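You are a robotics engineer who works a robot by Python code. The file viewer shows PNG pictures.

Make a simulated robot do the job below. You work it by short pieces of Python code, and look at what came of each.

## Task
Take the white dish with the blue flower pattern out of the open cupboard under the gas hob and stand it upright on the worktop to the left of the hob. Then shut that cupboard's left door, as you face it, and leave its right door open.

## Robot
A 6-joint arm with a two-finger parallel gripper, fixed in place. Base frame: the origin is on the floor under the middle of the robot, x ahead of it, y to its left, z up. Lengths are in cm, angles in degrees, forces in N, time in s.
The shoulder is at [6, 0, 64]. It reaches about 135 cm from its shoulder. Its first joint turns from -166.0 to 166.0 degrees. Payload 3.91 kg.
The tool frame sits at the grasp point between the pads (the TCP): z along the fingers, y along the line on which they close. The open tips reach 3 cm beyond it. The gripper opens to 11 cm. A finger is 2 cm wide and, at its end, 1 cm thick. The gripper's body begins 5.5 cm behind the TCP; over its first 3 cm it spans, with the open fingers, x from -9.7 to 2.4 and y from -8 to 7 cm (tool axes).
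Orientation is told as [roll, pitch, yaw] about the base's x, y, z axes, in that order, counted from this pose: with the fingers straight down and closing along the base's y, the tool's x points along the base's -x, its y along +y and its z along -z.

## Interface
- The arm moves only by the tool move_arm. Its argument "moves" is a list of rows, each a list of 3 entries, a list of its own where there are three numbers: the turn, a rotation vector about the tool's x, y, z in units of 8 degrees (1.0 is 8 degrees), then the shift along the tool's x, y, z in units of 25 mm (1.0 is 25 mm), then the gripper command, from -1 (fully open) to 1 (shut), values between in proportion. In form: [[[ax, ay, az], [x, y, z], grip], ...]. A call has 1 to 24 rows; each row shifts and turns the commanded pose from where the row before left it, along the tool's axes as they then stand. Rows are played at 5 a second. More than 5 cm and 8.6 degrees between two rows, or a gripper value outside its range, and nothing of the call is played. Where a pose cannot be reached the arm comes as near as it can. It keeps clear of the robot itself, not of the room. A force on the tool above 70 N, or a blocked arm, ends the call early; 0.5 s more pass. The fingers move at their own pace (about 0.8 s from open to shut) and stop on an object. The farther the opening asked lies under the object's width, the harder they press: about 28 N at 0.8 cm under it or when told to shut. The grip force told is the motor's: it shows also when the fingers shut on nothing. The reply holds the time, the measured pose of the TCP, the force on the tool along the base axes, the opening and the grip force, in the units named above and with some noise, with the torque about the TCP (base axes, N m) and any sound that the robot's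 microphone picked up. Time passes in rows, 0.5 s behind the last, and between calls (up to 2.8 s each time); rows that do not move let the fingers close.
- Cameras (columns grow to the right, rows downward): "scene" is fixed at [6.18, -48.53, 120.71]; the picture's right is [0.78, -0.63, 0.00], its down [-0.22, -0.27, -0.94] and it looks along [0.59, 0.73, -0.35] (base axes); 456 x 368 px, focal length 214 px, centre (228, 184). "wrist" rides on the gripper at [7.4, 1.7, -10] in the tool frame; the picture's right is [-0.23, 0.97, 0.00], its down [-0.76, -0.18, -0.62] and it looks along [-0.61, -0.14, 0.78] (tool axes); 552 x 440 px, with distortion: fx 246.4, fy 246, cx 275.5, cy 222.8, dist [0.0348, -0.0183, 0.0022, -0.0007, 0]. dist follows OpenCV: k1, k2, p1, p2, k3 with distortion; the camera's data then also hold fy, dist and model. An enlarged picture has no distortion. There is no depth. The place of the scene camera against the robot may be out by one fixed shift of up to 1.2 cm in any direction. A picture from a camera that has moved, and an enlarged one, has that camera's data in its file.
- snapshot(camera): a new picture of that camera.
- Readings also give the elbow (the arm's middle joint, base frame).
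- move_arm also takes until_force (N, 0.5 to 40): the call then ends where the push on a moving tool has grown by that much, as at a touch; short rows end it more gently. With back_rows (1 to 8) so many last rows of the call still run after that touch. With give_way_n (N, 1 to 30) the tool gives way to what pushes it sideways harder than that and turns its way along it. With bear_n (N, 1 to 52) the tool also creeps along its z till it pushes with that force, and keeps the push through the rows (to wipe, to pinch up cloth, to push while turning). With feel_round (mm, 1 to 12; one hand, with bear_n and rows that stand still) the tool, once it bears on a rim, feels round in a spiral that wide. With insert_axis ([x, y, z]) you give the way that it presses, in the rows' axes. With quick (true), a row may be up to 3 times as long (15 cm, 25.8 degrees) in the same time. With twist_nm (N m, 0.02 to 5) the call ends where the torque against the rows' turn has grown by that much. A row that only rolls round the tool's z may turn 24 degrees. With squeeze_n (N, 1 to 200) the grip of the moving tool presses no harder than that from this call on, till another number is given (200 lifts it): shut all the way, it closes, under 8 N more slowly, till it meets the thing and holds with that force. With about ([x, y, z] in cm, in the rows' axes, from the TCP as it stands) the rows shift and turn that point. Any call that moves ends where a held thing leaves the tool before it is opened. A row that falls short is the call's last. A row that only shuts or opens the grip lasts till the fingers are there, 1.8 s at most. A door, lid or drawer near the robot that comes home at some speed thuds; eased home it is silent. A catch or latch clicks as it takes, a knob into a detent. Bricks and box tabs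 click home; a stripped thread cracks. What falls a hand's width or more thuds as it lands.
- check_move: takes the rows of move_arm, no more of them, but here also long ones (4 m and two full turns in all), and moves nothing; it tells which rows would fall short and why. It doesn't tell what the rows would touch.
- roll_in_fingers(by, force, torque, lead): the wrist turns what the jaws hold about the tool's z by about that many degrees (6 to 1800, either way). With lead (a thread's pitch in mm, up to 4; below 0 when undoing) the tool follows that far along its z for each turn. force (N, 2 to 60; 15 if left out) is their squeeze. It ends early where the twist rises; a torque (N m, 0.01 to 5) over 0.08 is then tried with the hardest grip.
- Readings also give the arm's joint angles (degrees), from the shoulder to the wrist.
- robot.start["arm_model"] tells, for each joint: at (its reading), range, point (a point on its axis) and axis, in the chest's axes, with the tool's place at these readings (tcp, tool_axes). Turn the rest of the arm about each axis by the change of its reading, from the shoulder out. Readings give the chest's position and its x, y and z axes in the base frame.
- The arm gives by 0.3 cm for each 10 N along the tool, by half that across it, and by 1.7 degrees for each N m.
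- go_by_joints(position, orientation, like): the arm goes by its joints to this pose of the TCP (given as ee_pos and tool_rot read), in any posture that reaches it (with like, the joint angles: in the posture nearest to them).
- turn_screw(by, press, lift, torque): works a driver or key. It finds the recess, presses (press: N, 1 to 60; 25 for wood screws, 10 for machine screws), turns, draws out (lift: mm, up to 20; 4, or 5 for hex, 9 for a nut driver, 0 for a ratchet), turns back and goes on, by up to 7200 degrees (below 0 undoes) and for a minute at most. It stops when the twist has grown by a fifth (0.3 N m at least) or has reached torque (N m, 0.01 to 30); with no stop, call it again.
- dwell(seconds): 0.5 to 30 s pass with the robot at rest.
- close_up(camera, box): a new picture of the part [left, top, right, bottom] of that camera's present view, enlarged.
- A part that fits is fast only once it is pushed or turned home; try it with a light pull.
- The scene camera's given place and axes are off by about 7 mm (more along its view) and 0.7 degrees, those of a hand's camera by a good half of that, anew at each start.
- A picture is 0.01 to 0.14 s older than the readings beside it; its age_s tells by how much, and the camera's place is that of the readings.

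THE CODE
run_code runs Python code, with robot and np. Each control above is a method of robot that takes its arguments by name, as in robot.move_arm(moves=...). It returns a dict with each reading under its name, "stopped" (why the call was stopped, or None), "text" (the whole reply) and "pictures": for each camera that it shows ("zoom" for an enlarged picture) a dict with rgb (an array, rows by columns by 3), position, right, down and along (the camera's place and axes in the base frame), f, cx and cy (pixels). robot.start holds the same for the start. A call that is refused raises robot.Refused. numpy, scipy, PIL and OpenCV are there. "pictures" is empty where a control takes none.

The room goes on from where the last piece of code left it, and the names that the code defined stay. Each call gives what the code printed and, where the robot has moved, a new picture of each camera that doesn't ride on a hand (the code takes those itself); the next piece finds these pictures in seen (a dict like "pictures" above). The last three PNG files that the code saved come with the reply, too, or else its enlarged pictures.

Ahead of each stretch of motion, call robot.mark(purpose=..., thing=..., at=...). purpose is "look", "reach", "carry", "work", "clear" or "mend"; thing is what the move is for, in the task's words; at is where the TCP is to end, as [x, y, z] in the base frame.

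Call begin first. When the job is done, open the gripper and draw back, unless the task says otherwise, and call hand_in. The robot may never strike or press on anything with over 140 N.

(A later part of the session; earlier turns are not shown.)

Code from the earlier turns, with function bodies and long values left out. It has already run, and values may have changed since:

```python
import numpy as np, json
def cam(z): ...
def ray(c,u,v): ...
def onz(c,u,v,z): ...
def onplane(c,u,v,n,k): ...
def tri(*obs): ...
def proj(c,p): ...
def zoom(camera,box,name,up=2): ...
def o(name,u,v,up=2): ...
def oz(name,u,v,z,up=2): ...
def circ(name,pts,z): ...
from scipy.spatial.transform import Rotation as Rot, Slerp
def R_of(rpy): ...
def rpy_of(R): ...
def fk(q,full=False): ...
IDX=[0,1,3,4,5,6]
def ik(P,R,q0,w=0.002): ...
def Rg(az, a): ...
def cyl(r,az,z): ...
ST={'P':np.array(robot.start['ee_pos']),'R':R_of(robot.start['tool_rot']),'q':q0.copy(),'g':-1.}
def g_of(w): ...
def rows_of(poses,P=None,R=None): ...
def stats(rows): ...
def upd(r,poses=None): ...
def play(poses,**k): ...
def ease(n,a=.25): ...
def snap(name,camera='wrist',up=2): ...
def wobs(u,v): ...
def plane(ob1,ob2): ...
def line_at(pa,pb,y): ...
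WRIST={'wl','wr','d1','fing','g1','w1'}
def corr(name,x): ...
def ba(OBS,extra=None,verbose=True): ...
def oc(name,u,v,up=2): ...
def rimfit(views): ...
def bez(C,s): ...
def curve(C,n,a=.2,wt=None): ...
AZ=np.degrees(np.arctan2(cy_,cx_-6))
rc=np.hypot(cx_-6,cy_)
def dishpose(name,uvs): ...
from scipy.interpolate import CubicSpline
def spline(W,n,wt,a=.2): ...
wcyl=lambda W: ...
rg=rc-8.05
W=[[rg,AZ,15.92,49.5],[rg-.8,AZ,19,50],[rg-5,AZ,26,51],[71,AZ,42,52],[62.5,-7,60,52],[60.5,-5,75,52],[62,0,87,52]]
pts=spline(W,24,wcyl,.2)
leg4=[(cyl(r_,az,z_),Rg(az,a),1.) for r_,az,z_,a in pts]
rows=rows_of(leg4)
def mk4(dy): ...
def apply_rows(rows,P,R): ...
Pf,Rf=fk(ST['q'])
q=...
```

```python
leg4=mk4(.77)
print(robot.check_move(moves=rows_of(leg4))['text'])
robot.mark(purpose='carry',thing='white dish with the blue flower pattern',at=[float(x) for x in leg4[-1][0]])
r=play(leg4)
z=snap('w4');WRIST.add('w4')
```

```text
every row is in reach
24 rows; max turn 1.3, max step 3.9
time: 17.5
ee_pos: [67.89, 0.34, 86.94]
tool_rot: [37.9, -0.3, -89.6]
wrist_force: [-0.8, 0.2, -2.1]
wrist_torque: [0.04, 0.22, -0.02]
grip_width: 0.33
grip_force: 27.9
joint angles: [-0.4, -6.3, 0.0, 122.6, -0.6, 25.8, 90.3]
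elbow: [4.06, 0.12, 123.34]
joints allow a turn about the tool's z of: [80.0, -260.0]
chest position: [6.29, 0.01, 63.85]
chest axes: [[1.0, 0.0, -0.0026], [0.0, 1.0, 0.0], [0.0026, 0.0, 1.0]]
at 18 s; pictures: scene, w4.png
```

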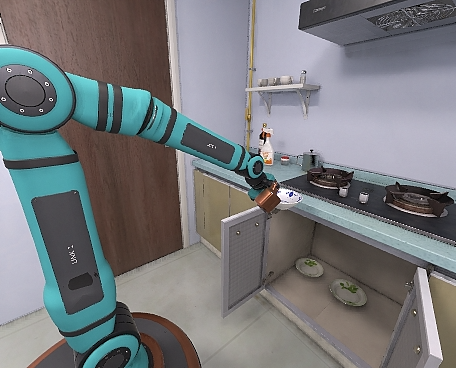

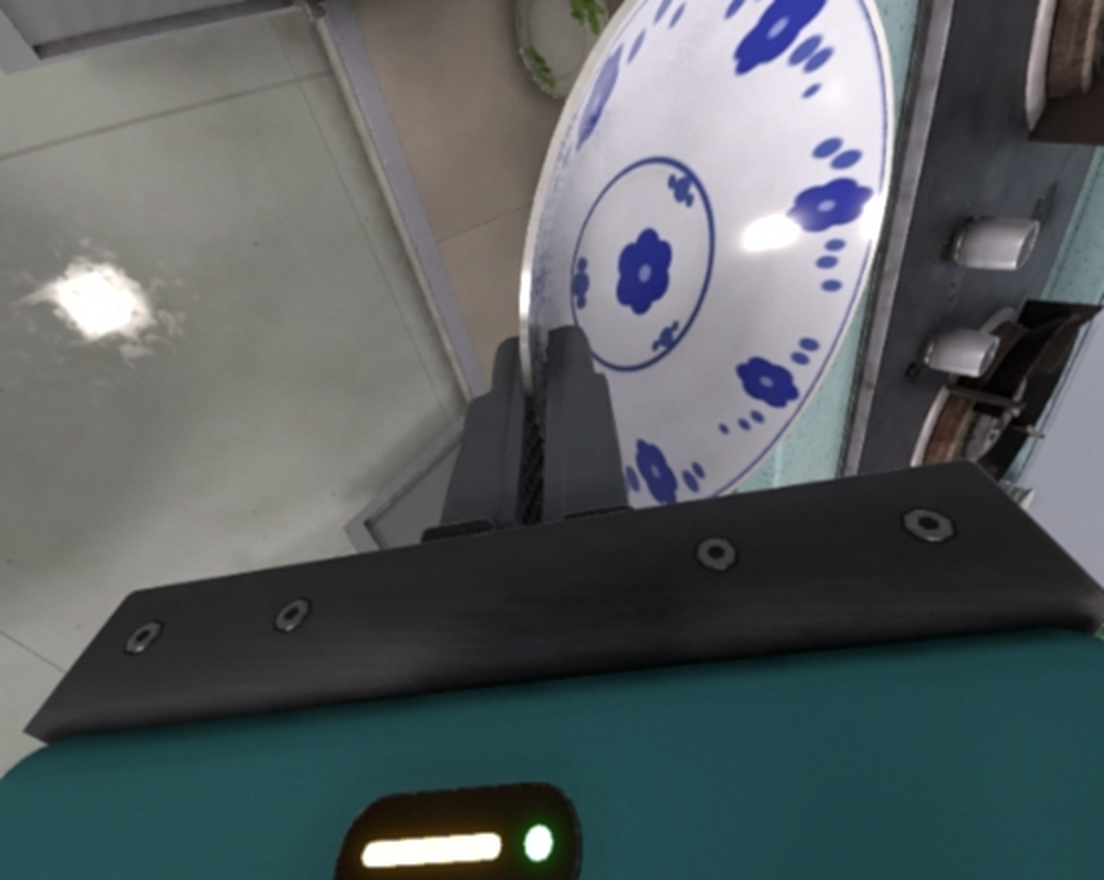

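```python
zoom('wrist',[380,90,552,250],'k4');WRIST.add('k4')
zoom('scene',[316,165,392,226],'ks')
```

```text
k4 (443, 552, 3) 682.1 -236.7 368.1
ks (368, 456, 3) 1285.5 -528.0 115.0
at 18 s; pictures: k4.png, ks.png
```

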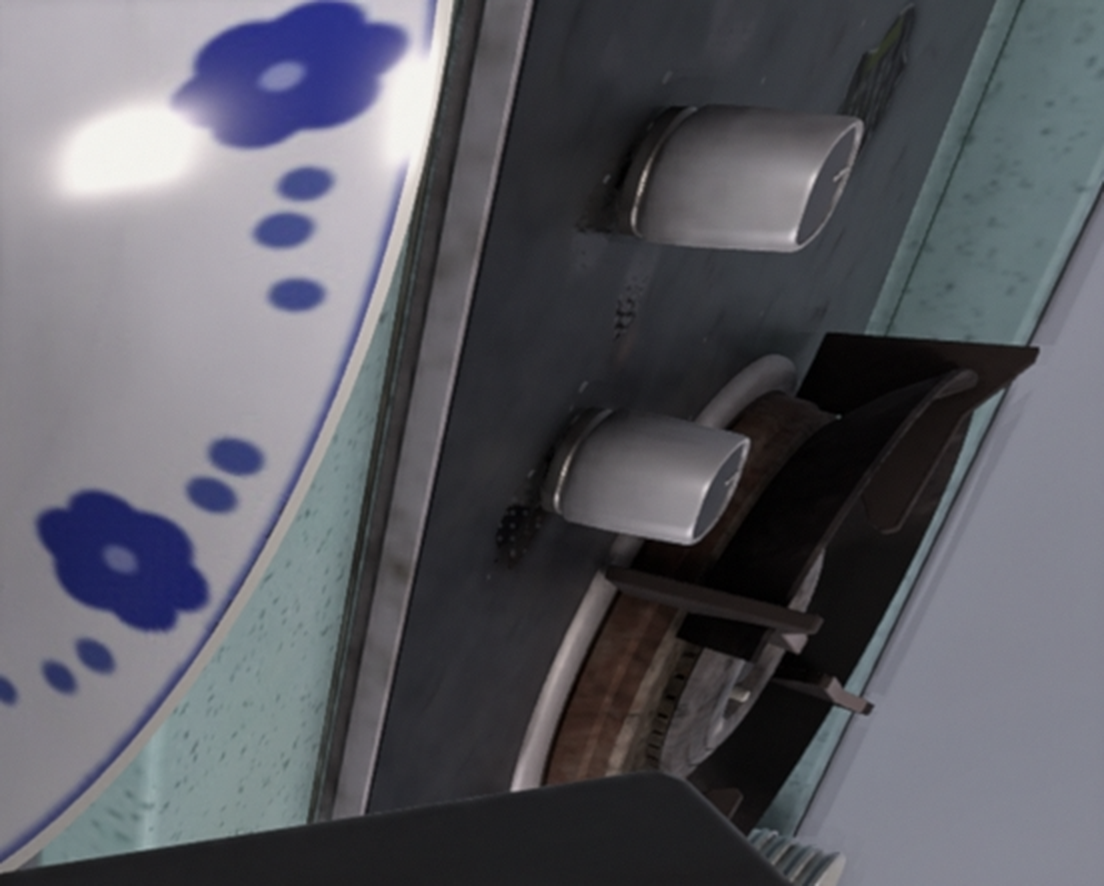

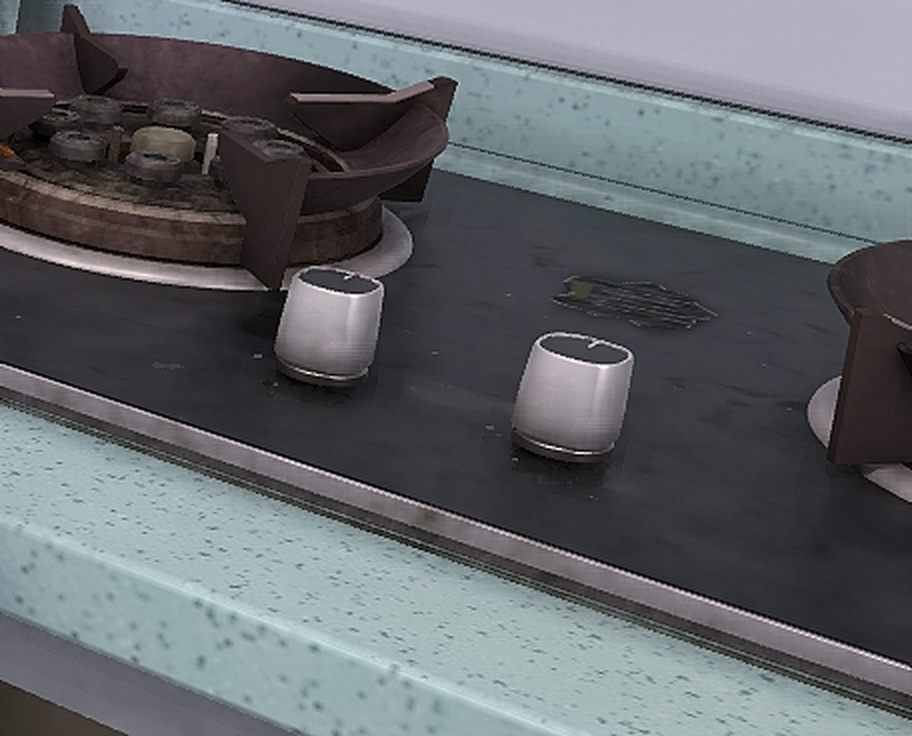

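```python
print('knob L mark',tri(oc('k4',728,484),oc('ks',346,279)))
print('knob R mark',tri(oc('k4',836,180),oc('ks',591,346)))
print('speck',tri(oc('k4',667,77),oc('ks',490,428)),tri(oc('k4',584,386),oc('ks',258,356)),tri(oc('k4',606,179),oc('ks',515,459)))
print('stain',tri(oc('k4',398,572),oc('ks',428,518)))
print('support',tri(oc('k4',1038,349),oc('ks',457,83)))
for nm,a,b in [('hob top edge',(oc('k4',535,2),oc('k4',366,812)),(oc('ks',2,363),oc('ks',910,664))),
               ('hob foot',(oc('k4',385,325),oc('k4',307,822)),(oc('ks',2,403),oc('ks',910,724))),
               ('back foot',(oc('k4',1022,2),oc('k4',886,335)),(oc('ks',452,143),oc('ks',872,241)))]:
    print(nm,[line_at(plane(*a),plane(*b),y) for y in (0,-20)])
```

```text
knob L mark (array([ 99.96, -13.57,  88.35]), [0.53, 0.53])
knob R mark (array([121.71, -15.17,  82.2 ]), [0.81, 0.81])
speck (array([121.96, -12.21,  77.03]), [0.53, 0.53]) (array([ 99.1 , -11.43,  85.06]), [0.33, 0.33]) (array([118.68, -14.44,  77.21]), [0.42, 0.42])
stain (array([ 99.31, -18.16,  81.38]), [0.02, 0.02])
support (array([108.46, -12.94,  92.63]), [1.87, 1.87])
hob top edge [array([97.42,  0.  , 82.58]), array([ 99.51, -20.  ,  81.79])]
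hob foot [array([280.02,   0.  ,  -1.09]), array([107.86, -20.  ,  76.21])]
back foot [array([145.35,   0.  ,  81.59]), array([146.06, -20.  ,  81.46])]
at 18 s; pictures: none, as the robot has not moved
```

```python
print('knob L mark',tri(oc('k4',836,180),oc('ks',346,279)))
print('knob R mark',tri(oc('k4',728,484),oc('ks',591,346)))
print('speck',tri(oc('k4',667,77),oc('ks',258,356)),tri(oc('k4',584,386),oc('ks',490,428)),tri(oc('k4',606,179),oc('ks',276,383)),tri(oc('k4',763,78),oc('ks',299,340)))
for z in (79.5,80,80.5,81): print(z,onz(*oc('k4',385,325),z),onz(*oc('k4',307,822),z),onz(*oc('ks',2,403),z),onz(*oc('ks',910,724),z))
```

```text
knob L mark (array([109.05, -10.12,  85.76]), [0.04, 0.04])
knob R mark (array([109.06, -18.95,  85.8 ]), [0.01, 0.01])
speck (array([108.52,  -7.64,  81.74]), [0.02, 0.02]) (array([108.53, -16.49,  81.75]), [0.03, 0.03]) (array([106.19,  -9.45,  81.76]), [0.01, 0.01]) (array([110.38,  -8.32,  82.75]), [0.53, 0.53])
79.5 [100.26 -11.43  79.5 ] [100.8  -30.25  79.5 ] [100.7   -1.31  79.5 ] [100.42 -32.76  79.5 ]
80 [ 99.12 -10.86  80.  ] [ 99.65 -29.1   80.  ] [99.58 -1.87 80.  ] [ 99.31 -32.95  80.  ]
80.5 [ 97.99 -10.28  80.5 ] [ 98.5  -27.95  80.5 ] [98.47 -2.43 80.5 ] [ 98.2  -33.14  80.5 ]
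81 [96.86 -9.71 81.  ] [ 97.35 -26.81  81.  ] [97.35 -3.   81.  ] [ 97.08 -33.34  81.  ]
at 18 s; pictures: none, as the robot has not moved
```

```python
ST['P'],ST['R']=np.array(r['ee_pos']),R_of(r['tool_rot'])
AZP=np.degrees(np.arctan2(33,100));RP=np.hypot(100,33)-8.05
Pp=cyl(RP,AZP,86.3);RPm=Rg(AZP,53.2)@Rot.from_rotvec([0,0,0]).as_matrix()
# orientation that levels the dish: undo the small tilt it took when gripped
Rgr=R_of([40.5,-0.3,-98.0]);Rlev=Rot.from_rotvec(np.radians([-.64,-3.8,-.23])).inv().as_matrix()@Rgr
yaw=np.degrees(np.arctan2(Rlev[1,2],Rlev[0,2]));RPm=Rot.from_euler('z',AZP-yaw,degrees=True).as_matrix()@Rlev
print(Pp,rpy_of(RPm))
C=[ST['P'],ST['P']+[3,12,7],Pp+[-8,-3,8],Pp]
pts=curve(C,14,a=.28);sl=Slerp([0,1],Rot.from_matrix([ST['R'],RPm]))
leg5=[(p,sl(np.clip(np.degrees(np.arctan2(p[1],p[0]-6))/AZP,0,1)).as_matrix(),1.) for p in pts];leg5[-1]=(Pp,RPm,1.)
for p,R_,g in leg5: print(p,rpy_of(R_))
rows=rows_of(leg5);stats(rows);t=robot.check_move(moves=rows)['text'];print(t)
if t.startswith('every'):
    robot.mark(purpose='carry',thing='white dish with the blue flower pattern',at=[float(x) for x in Pp])
    r=play(leg5);z=snap('w5');WRIST.add('w5');zoom('scene',[220,140,320,220],'p5')
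```

```text
[98.36 30.48 86.3 ] [ 36.65  -0.19 -71.49]
[68.17  1.31 87.49] [ 37.82  -0.3  -88.4 ]
[68.86  3.16 88.44] [ 37.7   -0.31 -86.74]
[70.23  5.86 89.62] [ 37.54  -0.31 -84.43]
[72.37  9.12 90.75] [ 37.36  -0.3  -81.84]
[74.88 12.29 91.56] [ 37.2   -0.29 -79.57]
[77.64 15.3  92.05] [ 37.07  -0.27 -77.64]
[80.59 18.18 92.24] [ 36.96  -0.25 -76.02]
[83.67 20.9  92.14] [ 36.86  -0.24 -74.66]
[86.87 23.47 91.71] [ 36.79  -0.22 -73.55]
[90.13 25.84 90.92] [ 36.73  -0.21 -72.66]
[93.38 27.95 89.68] [ 36.68  -0.2  -72.01]
[95.92 29.37 88.27] [ 36.66  -0.19 -71.66]
[97.55 30.15 87.04] [ 36.65  -0.19 -71.52]
[98.36 30.48 86.3 ] [ 36.65  -0.19 -71.49]
14 rows; max turn 2.6, max step 4.1
every row is in reach
14 rows; max turn 2.6, max step 4.1
time: 21.4
ee_pos: [98.4, 30.72, 86.49]
tool_rot: [36.9, -0.5, -71.4]
wrist_force: [-0.6, -0.3, -2.9]
wrist_torque: [-0.1, 0.17, 0.02]
grip_width: 0.33
grip_force: 27.6
joint angles: [-18.5, 26.7, 0.0, 80.3, -0.5, 35.7, 90.0]
elbow: [34.99, 9.65, 114.86]
joints allow a turn about the tool's z of: [80.0, -260.0]
chest position: [6.29, 0.07, 63.92]
chest axes: [[1.0, 0.0, -0.0053], [0.0, 1.0, -0.0014], [0.0053, 0.0014, 1.0]]
p5 (368, 456, 3) 977.0 36.5 202.2
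at 21 s; pictures: scene, w5.png, p5.png
```

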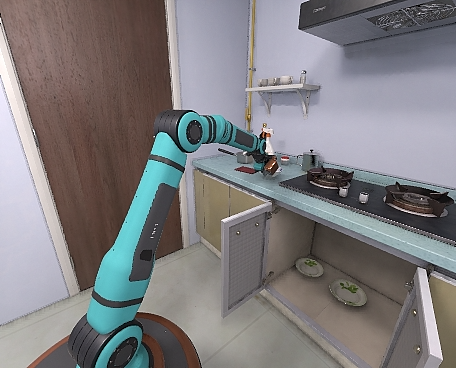

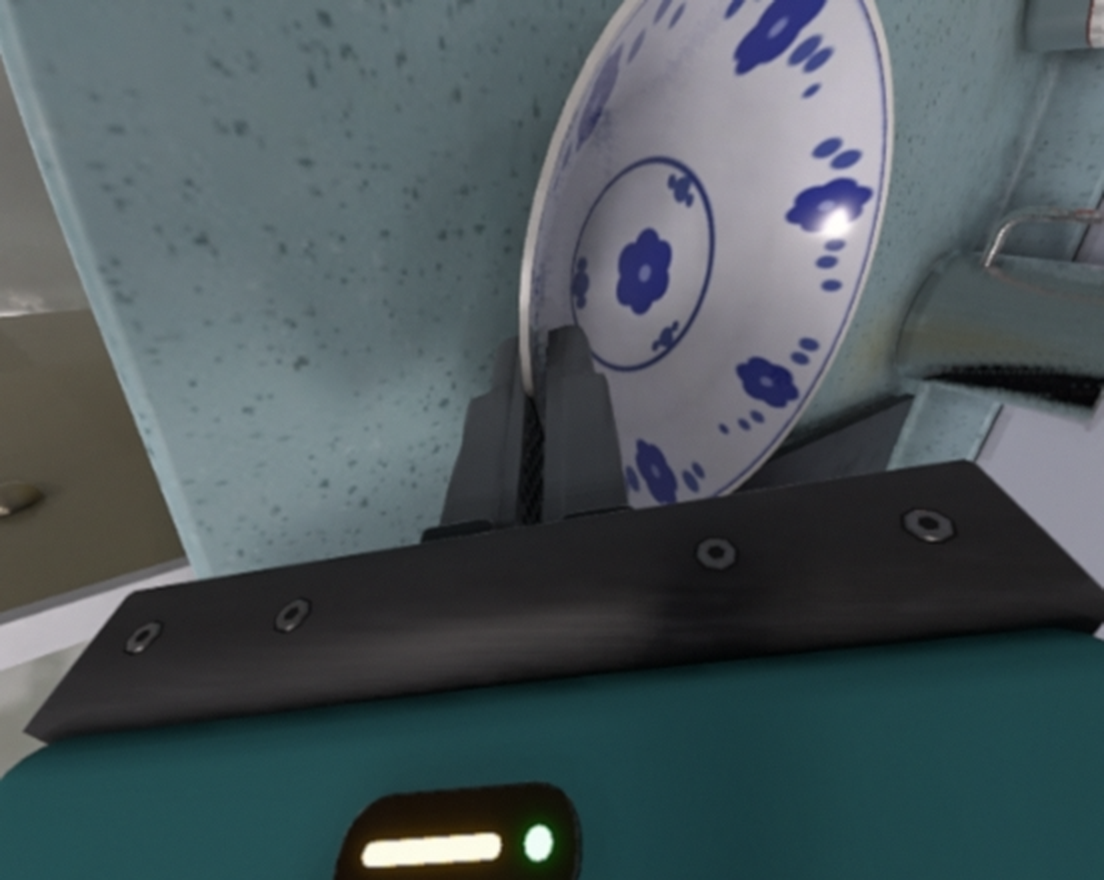

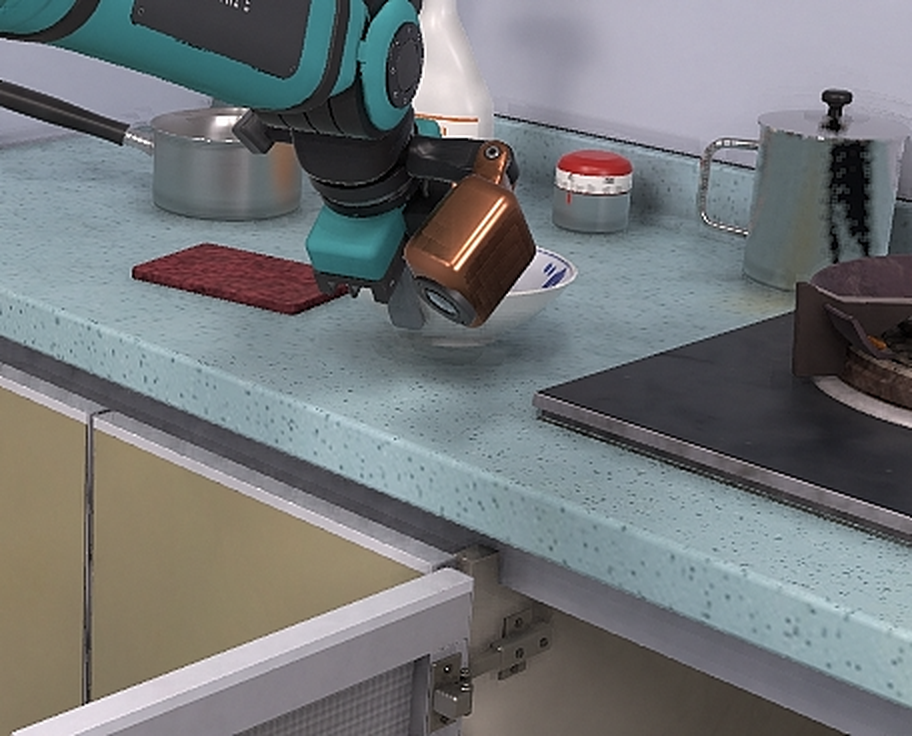

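```python
ST['P'],ST['R']=np.array(r['ee_pos']),R_of(r['tool_rot'])
P0=ST['P'].copy();Rk=ST['R'].copy()
dz=np.cumsum([.5,.45,.3]+[.2]*9)
leg6=[(P0-[0,0,d],Rk,1.) for d in dz]
robot.mark(purpose='carry',thing='white dish with the blue flower pattern',at=[float(P0[0]),float(P0[1]),84.7])
r=play(leg6,until_force=3.0)
z=snap('w6');WRIST.add('w6');zoom('scene',[236,150,312,211],'p6')
```

```text
12 rows; max turn 0.0, max step 0.5
time: 23.3
ee_pos: [98.33, 30.6, 85.02]
tool_rot: [37.6, -0.4, -71.6]
wrist_force: [0.0, -0.6, -1.8]
wrist_torque: [0.0, 0.07, -0.01]
grip_width: 0.33
grip_force: 27.7
joint angles: [-18.4, 26.9, 0.0, 81.7, -0.6, 33.6, 90.2]
elbow: [35.11, 9.77, 114.59]
joints allow a turn about the tool's z of: [80.0, -260.0]
chest position: [6.28, 0.07, 63.93]
chest axes: [[1.0, 0.0, -0.0051], [0.0, 1.0, -0.0014], [0.0051, 0.0014, 1.0]]
stopped in row 7: the force on the tool changed by as much as was asked; the commanded pose now lies on the row's line, as far along as the tool got
p6 (368, 456, 3) 1285.5 -48.0 205.0
at 23 s; pictures: scene, w6.png, p6.png
```

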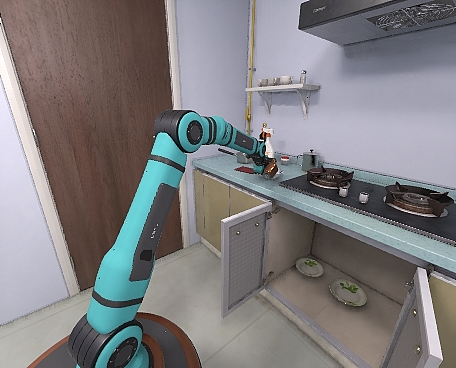

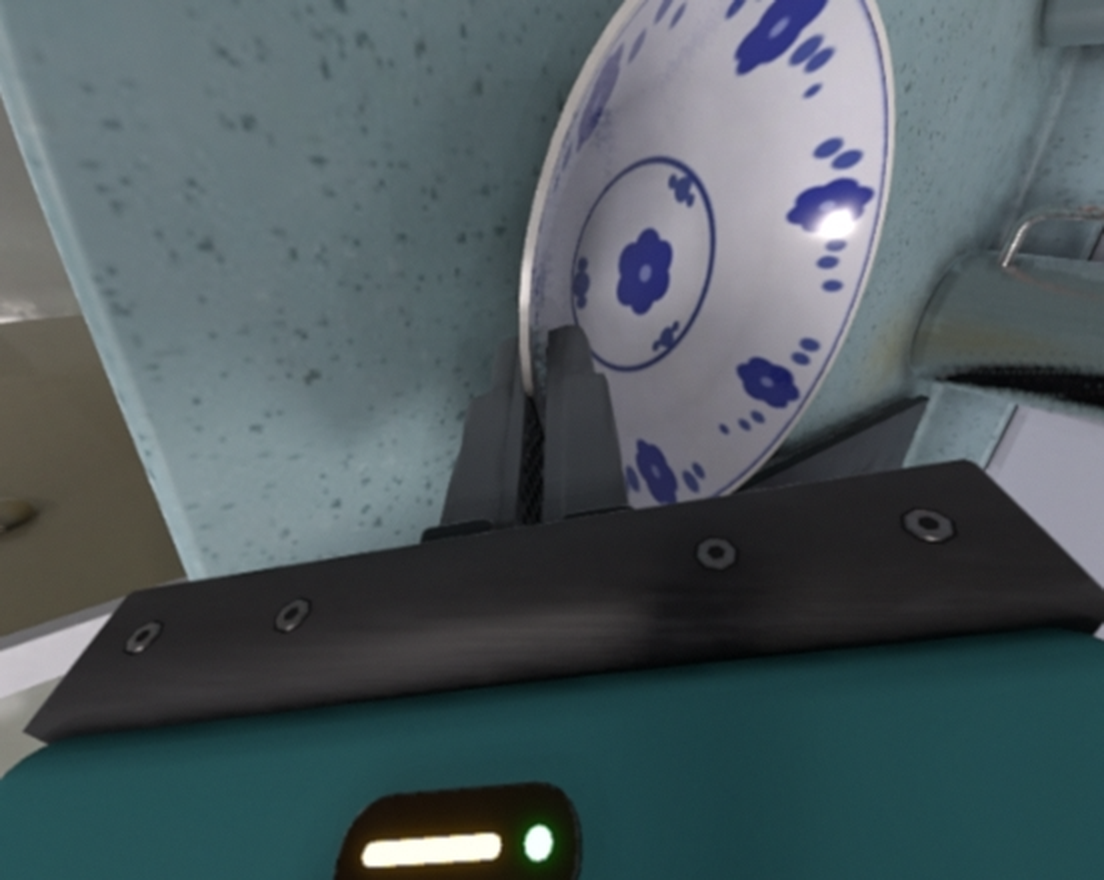

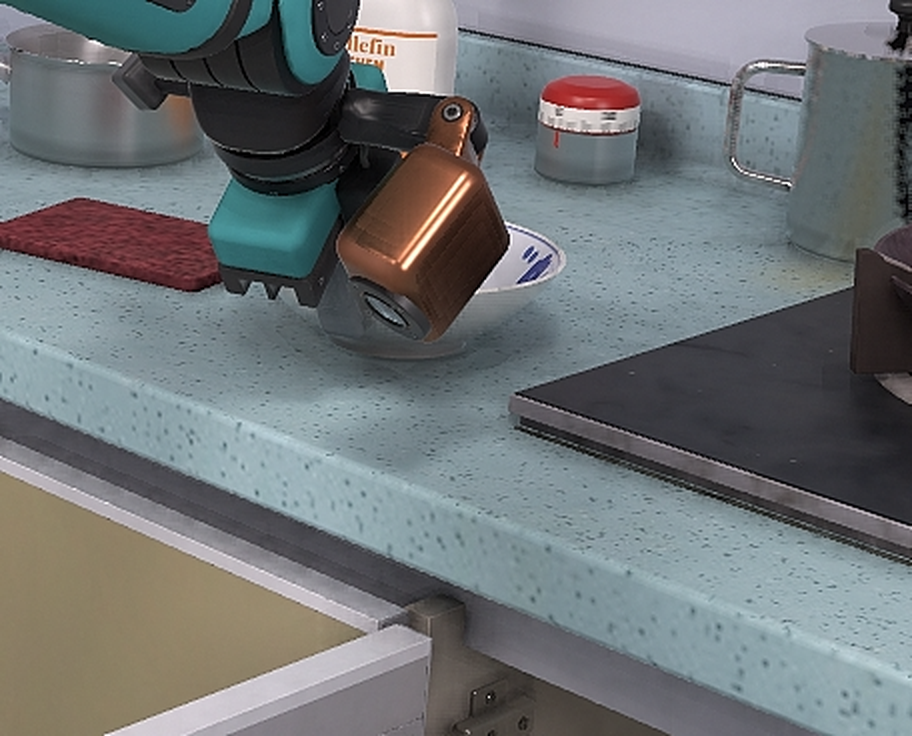

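```python
print('neigh top front',onz(*oc('top',147,366),72.2),onz(*oc('top',357,458),72.2),onz(*oc('top',650,587),72.2),'right',onz(*oc('rdoor',757,157),72.0),onz(*oc('rdoor',910,224),72.0))
print('neigh bottom',onz(*oc('wl',601,435),11.6),onz(*oc('wl',1100,337),11.6))
print('hinge end',onz(*oc('ldoor',452,70),72.2),onz(*oc('ldoor',438,62),72.2))
print('worktop edge',onz(*oc('w6',22,170),80.2),onz(*oc('w6',188,578),80.2))
H=np.array([91.3,19.5]);OFF=0.8;RAD=27.5
def door(th):
    # th: opening in degrees; gives the way along the door from the hinge and the outer normal
    t=np.radians(th);u=np.array([-np.sin(t),-np.cos(t),0]);n=np.array([-np.cos(t),np.sin(t),0]);return u,n
def Rpush(az,a,roll): return Rg(az,a)@Rot.from_euler('z',roll,degrees=True).as_matrix()
def pushpose(th,az,a,roll,z=65.,gap=0.):
    u,n=door(th);R_=Rpush(az,a,roll);base=np.r_[H,z]+RAD*u+(OFF+gap)*n
    tips=np.array([[x,y,3.] for x in(-1,1) for y in(-.9,.9)])@R_.T
    P=base-R_[:,2]*3; P=P-n*(((P+tips-base)@n).min());return P,R_
HP=np.array([[x,y,z] for x in(-2.4,2.4) for y in(-8,7) for z in(-5.5,-11)]+[[x,y,z] for x in(-10.5,-6) for y in(-8.5,0) for z in(-6,-14)]+[[x,y,z] for x in(6,9.2) for y in(0,3.5) for z in(-8.5,-12)])
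for roll in (0,-30,30):
  q=np.array([-35,0,0,125,60,80,30.]);print('roll',roll)
  for th,az in [(90,-62),(70,-52),(45,-38),(20,-25),(0,-16)]:
    P,R_=pushpose(th,az,25,roll);best=None
    for s5 in (70,-70):
        qq=q.copy();qq[4]=s5;qq,e=ik(P,R_,qq,.001)
        if qq[5]>0 and e<.05 and abs(qq[4])<180: best=qq
    u,n=door(th);hp=P+HP@R_.T
    print(th,P,best,'hand to door %.1f'%((hp-np.r_[H,0])@n-OFF).min())
```

```text
neigh top front [89.54 83.56 72.2 ] [89.84 52.08 72.2 ] [90.05 20.4  72.2 ] right [ 90.72 -47.71  72.  ] [ 90.8  -53.26  72.  ]
neigh bottom [91.82 21.04 11.6 ] [91.88 66.21 11.6 ]
hinge end [91.45 18.24 72.2 ] [91.81 20.44 72.2 ]
worktop edge [89.88 35.84 80.2 ] [89.94 26.32 80.2 ]
roll 0
90 [62.52 23.51 66.27] [ -39.85   22.43    0.    122.32  -65.94   76.24 -125.56] hand to door 3.1
70 [63.28 13.62 66.27] [ -31.64   16.77    0.    132.03  -81.6    65.56 -124.43] hand to door 4.4
45 [68.79  2.65 66.27] [ -16.28   14.28    0.    136.12 -108.86   51.03  238.95] hand to door 4.9
20 [78.24 -4.76 66.27] [  -3.17   17.88    0.    130.17 -136.72   38.61  246.4 ] hand to door 5.0
0 [87.25 -7.25 66.27] [   1.94   23.21    0.    120.93 -154.67   30.96  253.95] hand to door 4.5
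roll -30
90 [62.52 23.37 66.27] [-39.76  22.37   0.   122.42 -66.03  76.17 204.46] hand to door 1.6
70 [63.29 13.59 66.27] [-31.61  16.76   0.   132.04 -81.63  65.55 205.57] hand to door 3.5
45 [68.73  2.71 66.27] [ -16.37   14.25    0.    136.16 -108.78   51.08  208.95] hand to door 5.4
20 [78.21 -4.75 66.27] [  -3.19   17.85    0.    130.21 -136.71   38.62  216.41] hand to door 5.0
0 [87.41 -7.25 66.27] [   1.94   23.32    0.    120.73 -154.6    30.88  223.87] hand to door 4.4
roll 30
90 [62.52 23.42 66.27] [-39.79  22.39   0.   122.38 -66.    76.2  -95.55] hand to door 3.1
70 [63.33 13.48 66.27] [-31.48  16.75   0.   132.06 -81.74  65.48 -94.43] hand to door 4.2
45 [68.8   2.64 66.27] [ -16.27   14.29    0.    136.11 -108.87   51.03  -91.05] hand to door 4.9
20 [78.14 -4.72 66.27] [  -3.22   17.81    0.    130.28 -136.7    38.66  -83.57] hand to door 5.3
0 [87.25 -7.25 66.27] [   1.94   23.22    0.    120.92 -154.67   30.96  -76.05] hand to door 5.5
at 23 s; pictures: none, as the robot has not moved
```

```python
def boxpts(xs,ys,zs,n=4): return np.array([[x,y,z] for x in np.linspace(*xs,n) for y in np.linspace(*ys,n+2) for z in np.linspace(*zs,n)])
HB=np.vstack([boxpts((-2.4,2.4),(-8,7),(-11,-5.5)),boxpts((-10.5,-5.5),(-8.5,0),(-14,-5.5)),boxpts((6,9.2),(0,3.5),(-12,-8.5),3),boxpts((-4.5,4.5),(-6,6),(-25,-11))])
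FG=boxpts((-1,1),(-1,1),(-5.5,3),3)
def dbox(Pts,lo,hi): return np.linalg.norm(np.maximum(0,np.maximum(np.array(lo)-Pts,Pts-np.array(hi))),axis=1).min()
def ddoor(Pts,th):
    u,n=door(th);Q=Pts-np.r_[H,0];return dbox(np.c_[Q@u,Q@n,Q[:,2]],[0,-1.3,11.5],[33,OFF,72.3])
def report(poses,ths,q):
    q=q.copy()
    for (p,R_,g),th in zip(poses,ths):
        q,e=ik(p,R_,q,.003);hb=p+HB@R_.T;fg=p+FG@R_.T
        print(p,q[IDX].round(0),'e%.2f'%e,'th%.0f door body %.1f fing %.1f top %.1f'%(th,ddoor(hb,th),ddoor(fg,th),dbox(np.vstack([hb,fg]),[88.8,-100,76.3],[150,100,80.3])))
    return q
ZT=58.
def pp(th,gap=0.):
    s=(90-th)/90;return pushpose(th,-62+38*s,22+5*s,-95-15*s,ZT,gap)
ST['P'],ST['R']=np.array(r['ee_pos']),R_of(r['tool_rot'])
P0=ST['P'].copy();Rk=ST['R'].copy()
rel=[(P0,Rk,g_of(2.4)),(P0,Rk,g_of(2.4))]+[(P0-Rk[:,2]*d,Rk,g_of(2.4)) for d in (.8,2.4,4.8)]
Pa=rel[-1][0];Pb,Rb=pp(90,2.5)
C=[Pa,Pa-Rk[:,2]*13,[68,40,92],[57,39,64],Pb]
ss=np.linspace(0,1,801);cp=np.array([bez(C,s) for s in ss]);L=np.r_[0,np.cumsum(np.linalg.norm(np.diff(cp,axis=0),axis=1))];print(L[-1])
n=19;t=np.linspace(0,1,2001);v=np.minimum(1,np.minimum(.8+t,(1-t)/.3+.2));s_=np.cumsum(v);s_/=s_[-1];es=np.interp(np.arange(1,n+1)/n,t,s_)
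sl=Slerp([0,1],Rot.from_matrix([Rk,Rb]))
tr=[]
for i,e in enumerate(es):
    w=np.clip((e-.08)/.87,0,1);w=.5*w+.5*w*w*(3-2*w)
    tr.append((bez(C,np.interp(e*L[-1],L,ss)),sl(w).as_matrix(),g_of(max(0,2.4-.3*max(0,i-1)))))
leg7=rel+tr
qe=report(leg7,[90]*len(leg7),ST['q'])
rows=rows_of(leg7);stats(rows);print(robot.check_move(moves=rows)['text'])
ths=np.linspace(90,0,10);report([(*pp(t),1) for t in ths],ths,qe)
```

```text
60.41029298946162
[98.33 30.6  85.02] [-18.  27.  81.  -1.  34.  90.] e0.00 th90 door body 11.9 fing 16.1 top 1.7
[98.33 30.6  85.02] [-18.  27.  81.  -1.  34.  90.] e0.00 th90 door body 11.9 fing 16.1 top 1.7
[97.87 30.45 85.65] [-18.  27.  82.  -1.  34.  90.] e0.00 th90 door body 12.6 fing 16.1 top 2.4
[96.94 30.15 86.92] [-18.  26.  82.  -1.  35.  90.] e0.00 th90 door body 13.8 fing 16.4 top 3.6
[95.54 29.7  88.82] [-18.  24.  83.  -1.  36.  90.] e0.00 th90 door body 15.7 fing 17.1 top 5.5
[93.45 29.42 90.94] [-19.  21.  84.  -1.  37.  91.] e0.00 th90 door body 17.9 fing 18.1 top 7.6
[90.67 29.7  92.36] [-20.  19.  87.  -3.  38.  93.] e0.00 th90 door body 19.5 fing 19.2 top 9.0
[87.45 30.44 92.85] [-22.  16.  89.  -9.  39.  98.] e0.00 th90 door body 20.5 fing 19.9 top 9.5
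[84.09 31.43 92.44] [-24.  14.  92. -16.  41. 104.] e0.00 th90 door body 20.9 fing 20.0 top 9.9
[80.83 32.46 91.32] [-27.  13.  95. -24.  44. 110.] e0.00 th90 door body 20.7 fing 19.5 top 10.6
[77.79 33.41 89.67] [-31.  12.  98. -31.  47. 115.] e0.00 th90 door body 20.2 fing 18.7 top 11.3
[74.95 34.23 87.62] [-34.  12. 100. -37.  51. 120.] e0.00 th90 door body 19.4 fing 17.6 top 12.5
[72.33 34.89 85.25] [-36.  13. 103. -43.  55. 125.] e0.00 th90 door body 18.5 fing 16.4 top 14.2
[69.93 35.36 82.62] [-39.  14. 105. -47.  60. 128.] e0.00 th90 door body 17.4 fing 15.1 top 16.3
[67.74 35.6  79.78] [-42.  15. 108. -51.  64. 131.] e0.00 th90 door body 16.1 fing 13.9 top 18.5
[65.8  35.58 76.75] [-43.  17. 110. -54.  68. 134.] e0.00 th90 door body 14.8 fing 12.8 top 19.6
[64.12 35.26 73.59] [-45.  19. 112. -56.  72. 136.] e0.00 th90 door body 13.7 fing 12.0 top 20.9
[62.75 34.57 70.34] [-46.  22. 114. -58.  75. 139.] e0.00 th90 door body 12.6 fing 11.2 top 22.1
[61.76 33.44 67.08] [-46.  24. 116. -60.  77. 141.] e0.00 th90 door body 11.3 fing 10.0 top 23.4
[61.26 31.81 64.04] [-46.  27. 118. -62.  78. 143.] e0.00 th90 door body 9.6 fing 8.3 top 24.7
[61.31 29.98 61.77] [-45.  29. 119. -64.  79. 145.] e0.00 th90 door body 8.0 fing 6.4 top 25.6
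[61.68 28.26 60.32] [-44.  30. 120. -65.  79. 146.] e0.00 th90 door body 6.4 fing 4.7 top 25.9
[62.14 26.88 59.51] [-43.  30. 121. -67.  78. 146.] e0.00 th90 door body 5.0 fing 3.3 top 25.9
[62.49 25.99 59.12] [-42.  30. 121. -67.  77. 147.] e0.00 th90 door body 4.0 fing 2.5 top 25.8
24 rows; max turn 6.5, max step 3.6
every row is in reach
[62.49 23.49 59.12] [-40.  29. 123. -69.  76. 147.] e0.00 th90 door body 1.9 fing 0.0 top 25.8
[62.48 18.53 59.15] [-37.  27. 129. -76.  71. 147.] e0.00 th80 door body 2.1 fing 0.0 top 26.4
[63.33 13.66 59.18] [-32.  25. 133. -85.  67. 147.] e0.00 th70 door body 2.4 fing 0.0 top 25.4
[65.    9.03 59.2 ] [-26.  23. 135. -94.  63. 146.] e0.00 th60 door body 2.8 fing 0.0 top 23.6
[67.45  4.78 59.23] [ -20.   23.  136. -104.   59.  145.] e0.00 th50 door body 3.0 fing 0.0 top 21.1
[70.58  1.04 59.26] [ -15.   23.  135. -113.   54.  144.] e0.00 th40 door body 3.2 fing 0.0 top 18.0
[74.3  -2.08 59.28] [ -10.   24.  133. -122.   50.  143.] e0.00 th30 door body 3.4 fing 0.0 top 14.5
[78.35 -4.43 59.31] [  -5.   25.  129. -129.   46.  142.] e0.00 th20 door body 3.1 fing 0.0 top 10.8
[82.73 -6.06 59.34] [  -2.   27.  125. -136.   41.  140.] e0.00 th10 door body 2.6 fing 0.0 top 7.5
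[87.31 -6.91 59.36] [  -0.   29.  120. -142.   37.  139.] e0.00 th0 door body 2.1 fing 0.0 top 3.9
at 23 s; pictures: scene
```

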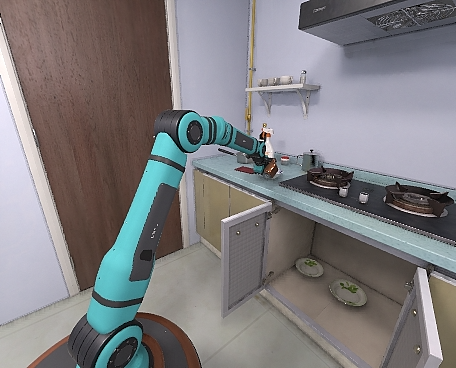

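```python
rel=[(P0,Rk,g_of(2.4)),(P0,Rk,g_of(2.4)),(P0,Rk,g_of(2.4))]+[(P0-Rk[:,2]*d,Rk,g_of(2.4)) for d in (.8,2.4,4.6,7.)]
robot.mark(purpose='clear',thing='white dish with the blue flower pattern',at=[float(x) for x in rel[-1][0]])
r=play(rel)
z=snap('w7');WRIST.add('w7');zoom('scene',[236,150,312,211],'p7')
```

```text
7 rows; max turn 0.0, max step 2.4
time: 25.4
ee_pos: [94.46, 29.26, 90.47]
tool_rot: [36.8, -0.2, -71.1]
wrist_force: [0.3, 0.3, -0.3]
wrist_torque: [0.0, -0.02, 0.02]
grip_width: 2.41
grip_force: 0.0
joint angles: [-18.3, 21.8, 0.0, 83.4, 0.1, 37.7, 89.2]
elbow: [30.71, 8.04, 117.25]
joints allow a turn about the tool's z of: [80.0, -260.0]
chest position: [6.24, 0.05, 63.93]
chest axes: [[1.0, 0.0, -0.0045], [0.0, 1.0, -0.0012], [0.0045, 0.0012, 1.0]]
p7 (368, 456, 3) 1285.5 -48.0 205.0
at 25 s; pictures: scene, w7.png, p7.png
```

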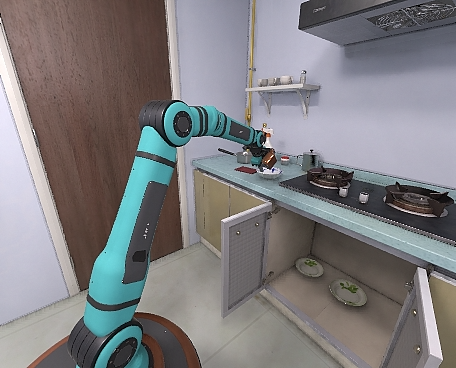

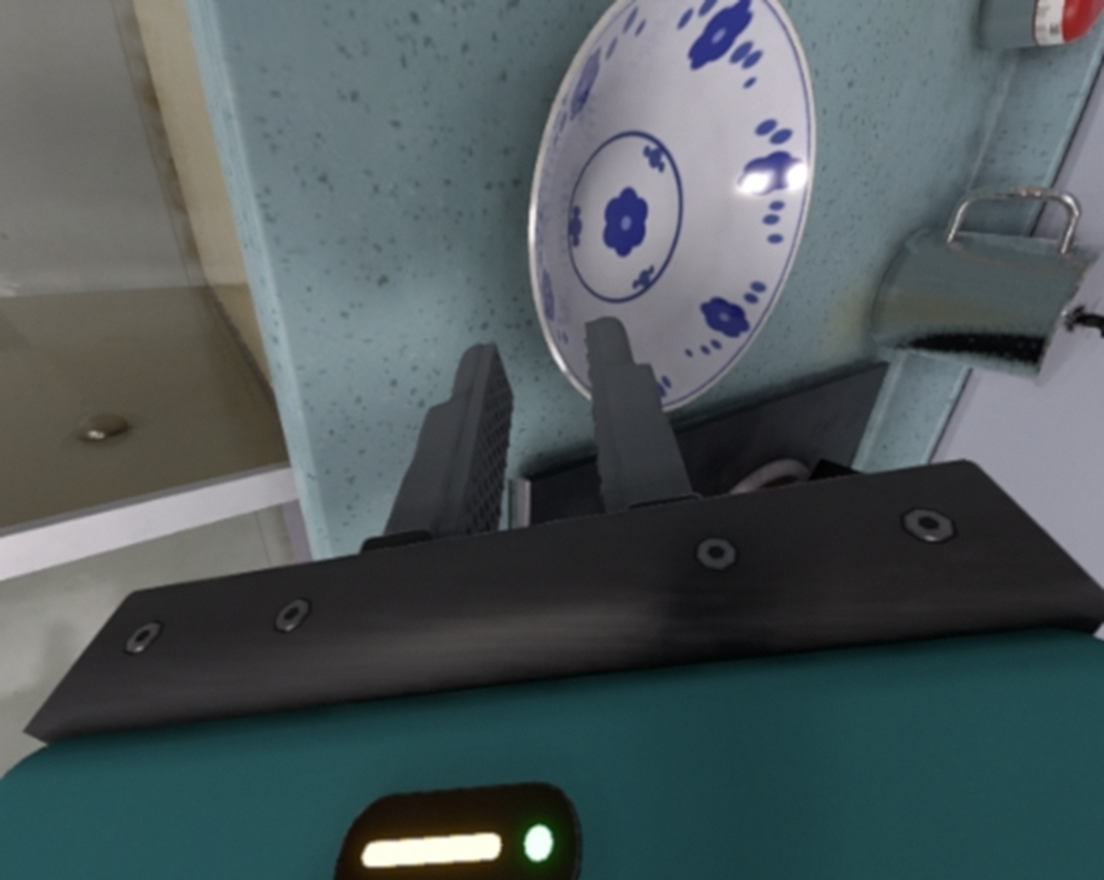

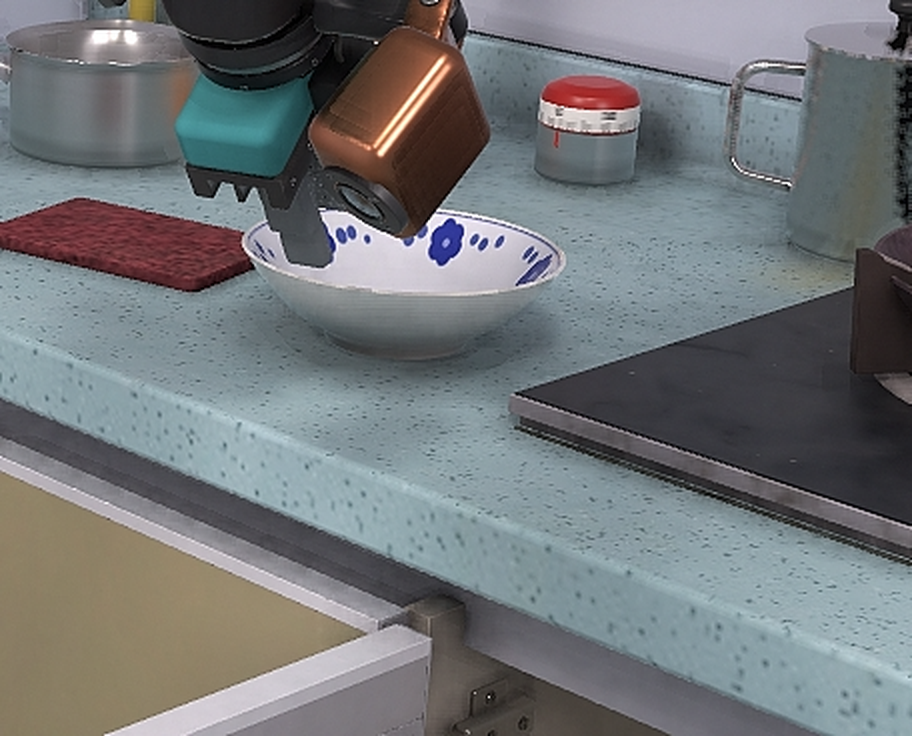

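```python
ST['P'],ST['R']=np.array(r['ee_pos']),R_of(r['tool_rot'])
def pp(th,gap=0.):
    s=(90-th)/90;return pushpose(th,-65+42*s,17+4*s,-95-13*s,ZT,gap)
Pa=ST['P'].copy();Rk=ST['R'].copy();Pb,Rb=pp(90,2.0)
C=[Pa,Pa+[-11,-1,5],[66,38,86],[58,37,62],Pb]
pts=curve(C,18,a=.22);cp=np.array([Pa]+pts);es=np.cumsum(np.linalg.norm(np.diff(cp,axis=0),axis=1));es/=es[-1]
sl=Slerp([0,1],Rot.from_matrix([Rk,Rb]))
leg8=[(p,sl(min(1,e)).as_matrix(),g_of(max(0,2.4-.4*i))) for i,(p,e) in enumerate(zip(pts,es))]
qe=report(leg8,[90]*len(leg8),ST['q'])
rows=rows_of(leg8);stats(rows);print(robot.check_move(moves=rows)['text'])
ths=np.linspace(90,0,10);report([(*pp(t),1) for t in ths],ths,qe)
```

```text
[93.5  29.2  90.86] [-19.  22.  84.  -2.  38.  91.] e0.00 th90 door body 18.1 fing 17.9 top 7.5
[91.6  29.24 91.38] [-20.  20.  85.  -7.  40.  94.] e0.00 th90 door body 19.1 fing 18.1 top 8.0
[88.72 29.57 91.63] [-22.  18.  88. -13.  42.  99.] e0.00 th90 door body 20.0 fing 18.4 top 8.2
[85.15 30.26 91.19] [-24.  16.  91. -21.  44. 105.] e0.00 th90 door body 20.4 fing 18.3 top 8.2
[81.7  31.1  90.06] [-27.  14.  94. -29.  47. 111.] e0.00 th90 door body 20.2 fing 17.7 top 8.9
[78.47 31.96 88.41] [-30.  13.  98. -35.  50. 117.] e0.00 th90 door body 19.5 fing 16.8 top 10.0
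[75.48 32.76 86.34] [-33.  13. 101. -41.  54. 122.] e0.00 th90 door body 18.5 fing 15.6 top 11.6
[72.71 33.43 83.94] [-36.  13. 103. -45.  57. 126.] e0.00 th90 door body 17.3 fing 14.4 top 13.6
[70.18 33.95 81.25] [-39.  14. 106. -49.  61. 130.] e0.00 th90 door body 15.9 fing 13.1 top 16.0
[67.89 34.25 78.32] [-41.  16. 109. -52.  64. 134.] e0.00 th90 door body 14.4 fing 12.0 top 18.0
[65.86 34.31 75.19] [-43.  18. 111. -55.  68. 137.] e0.00 th90 door body 13.0 fing 11.2 top 19.3
[64.13 34.04 71.91] [-44.  20. 113. -57.  71. 140.] e0.00 th90 door body 11.8 fing 10.7 top 20.8
[62.73 33.36 68.52] [-45.  22. 115. -59.  74. 143.] e0.00 th90 door body 10.7 fing 9.9 top 22.2
[61.78 32.14 65.14] [-46.  25. 117. -61.  76. 145.] e0.00 th90 door body 9.5 fing 8.6 top 23.7
[61.45 30.22 62.05] [-45.  28. 119. -63.  79. 147.] e0.00 th90 door body 8.2 fing 6.7 top 25.1
[61.74 28.11 60.09] [-44.  31. 120. -65.  80. 148.] e0.00 th90 door body 6.8 fing 4.5 top 25.8
[62.24 26.44 59.18] [-43.  32. 120. -67.  82. 149.] e0.00 th90 door body 5.6 fing 2.9 top 25.9
[62.59 25.53 58.88] [-42.  32. 120. -67.  82. 149.] e0.00 th90 door body 5.0 fing 2.0 top 25.9
18 rows; max turn 5.3, max step 3.7
every row is in reach
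[62.59 23.53 58.88] [-41.  32. 122. -69.  81. 149.] e0.00 th90 door body 3.2 fing 0.0 top 25.9
[62.56 18.56 58.9 ] [-37.  29. 128. -76.  77. 150.] e0.00 th80 door body 3.4 fing 0.0 top 26.5
[63.4  13.69 58.92] [-33.  27. 132. -85.  73. 150.] e0.00 th70 door body 3.8 fing 0.0 top 26.0
[65.06  9.06 58.94] [-27.  26. 135. -95.  69. 150.] e0.00 th60 door body 4.1 fing 0.0 top 24.4
[67.49  4.81 58.97] [ -21.   25.  136. -105.   65.  150.] e0.00 th50 door body 4.4 fing 0.0 top 22.0
[70.61  1.07 58.99] [ -16.   25.  135. -115.   61.  149.] e0.00 th40 door body 4.6 fing 0.0 top 19.0
[74.26 -2.02 59.01] [ -10.   26.  133. -125.   57.  148.] e0.00 th30 door body 4.6 fing 0.0 top 15.6
[78.3  -4.39 59.03] [  -6.   27.  130. -133.   53.  147.] e0.00 th20 door body 4.3 fing 0.0 top 12.0
[82.67 -6.04 59.05] [  -3.   28.  126. -141.   49.  147.] e0.00 th10 door body 3.9 fing 0.0 top 8.5
[87.24 -6.91 59.08] [  -0.   30.  122. -148.   44.  147.] e0.00 th0 door body 3.4 fing 0.0 top 5.3
at 25 s; pictures: scene
```

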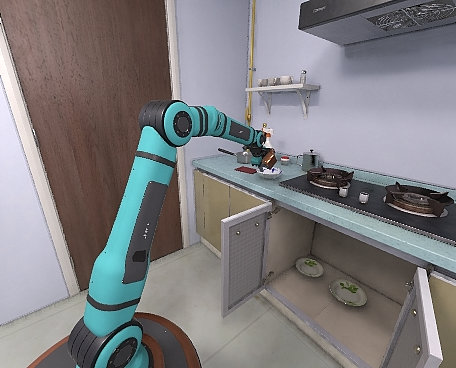

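```python
robot.mark(purpose='reach',thing="cupboard's left door",at=[float(x) for x in Pb])
r=play(leg8)
z=snap('w8');WRIST.add('w8');zoom('scene',[180,160,320,330],'p8')
```

```text
18 rows; max turn 5.3, max step 3.7
time: 29.6
ee_pos: [62.46, 25.62, 59.03]
tool_rot: [-15.4, -72.6, -48.9]
wrist_force: [-0.1, -0.1, 0.4]
wrist_torque: [0.01, 0.0, 0.0]
grip_width: 0.0
grip_force: 19.9
joint angles: [-42.0, 32.0, 0.0, 120.7, -67.4, 82.5, 149.2]
elbow: [32.09, 23.52, 111.73]
joints allow a turn about the tool's z of: [20.0, -320.0]
chest position: [6.2, 0.31, 63.92]
chest axes: [[1.0, 0.0001, -0.0038], [-0.0001, 1.0, -0.0025], [0.0038, 0.0025, 1.0]]
p8 (368, 456, 3) 463.8 180.4 52.0
at 30 s; pictures: scene, w8.png, p8.png
```

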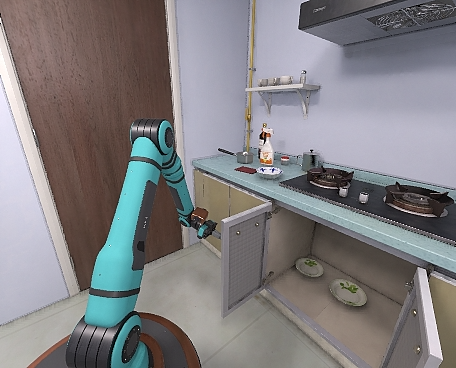

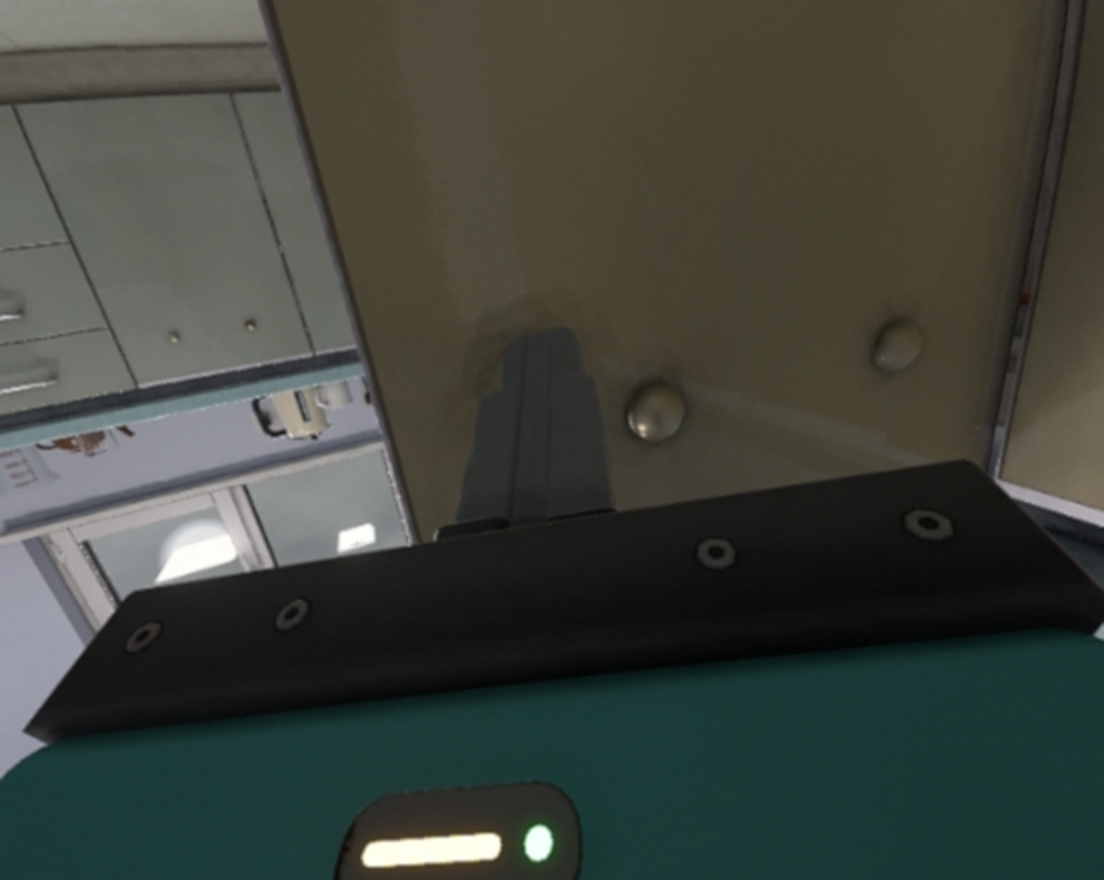

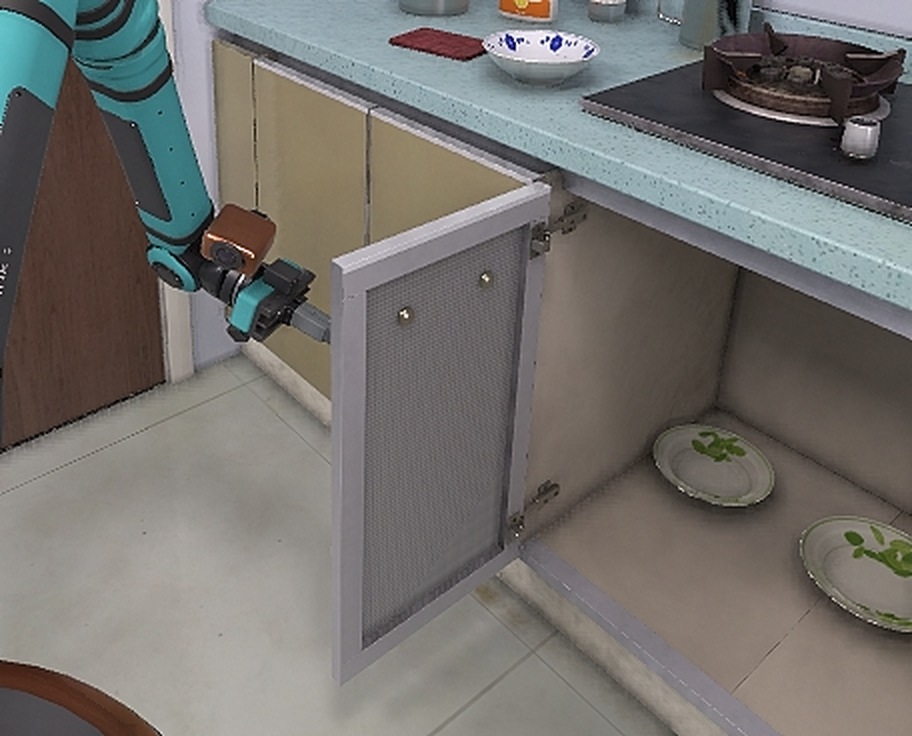

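```python
ST['P'],ST['R']=np.array(r['ee_pos']),R_of(r['tool_rot'])
st=np.array([.7,.8,.9,1.2,1.6,2,2.3,2.4,2.4,2.4,2.4,2.4,2.4,2.4,2.4,2.3,2.1,1.9,1.7,1.5,1.2,1.0,.8,.6])
tot=2+RAD*np.radians(82);S=np.cumsum(st)*tot/st.sum()
leg9=[];ths=[]
for s in S:
    th=90-np.degrees(max(0,s-2)/RAD);ths.append(th);leg9.append((*pp(th,max(0,2-s)),1.))
rows=rows_of(leg9);stats(rows);t=robot.check_move(moves=rows)['text'];print(t)
if t.startswith('every'):
    robot.mark(purpose='work',thing="cupboard's left door",at=[float(x) for x in leg9[-1][0]])
    r=play(leg9);z=snap('w9');WRIST.add('w9');zoom('scene',[220,180,380,350],'p9')
```

```text
24 rows; max turn 2.6, max step 2.4
every row is in reach
24 rows; max turn 2.6, max step 2.4
time: 35.4
ee_pos: [83.66, -6.32, 58.99]
tool_rot: [-37.1, -63.4, 13.3]
wrist_force: [0.0, 1.0, 0.0]
wrist_torque: [-0.04, -0.02, 0.0]
grip_width: 0.0
grip_force: 19.8
joint angles: [-2.2, 28.5, 0.0, 125.8, -142.0, 47.7, 146.7]
elbow: [38.15, 1.39, 113.86]
joints allow a turn about the tool's z of: [20.0, -320.0]
chest position: [6.18, -0.03, 63.93]
chest axes: [[1.0, 0.0, -0.0046], [0.0, 1.0, -0.0001], [0.0046, 0.0001, 1.0]]
heard: click
p9 (368, 456, 3) 463.8 72.1 8.7
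at 35 s; pictures: scene, w9.png, p9.png
```

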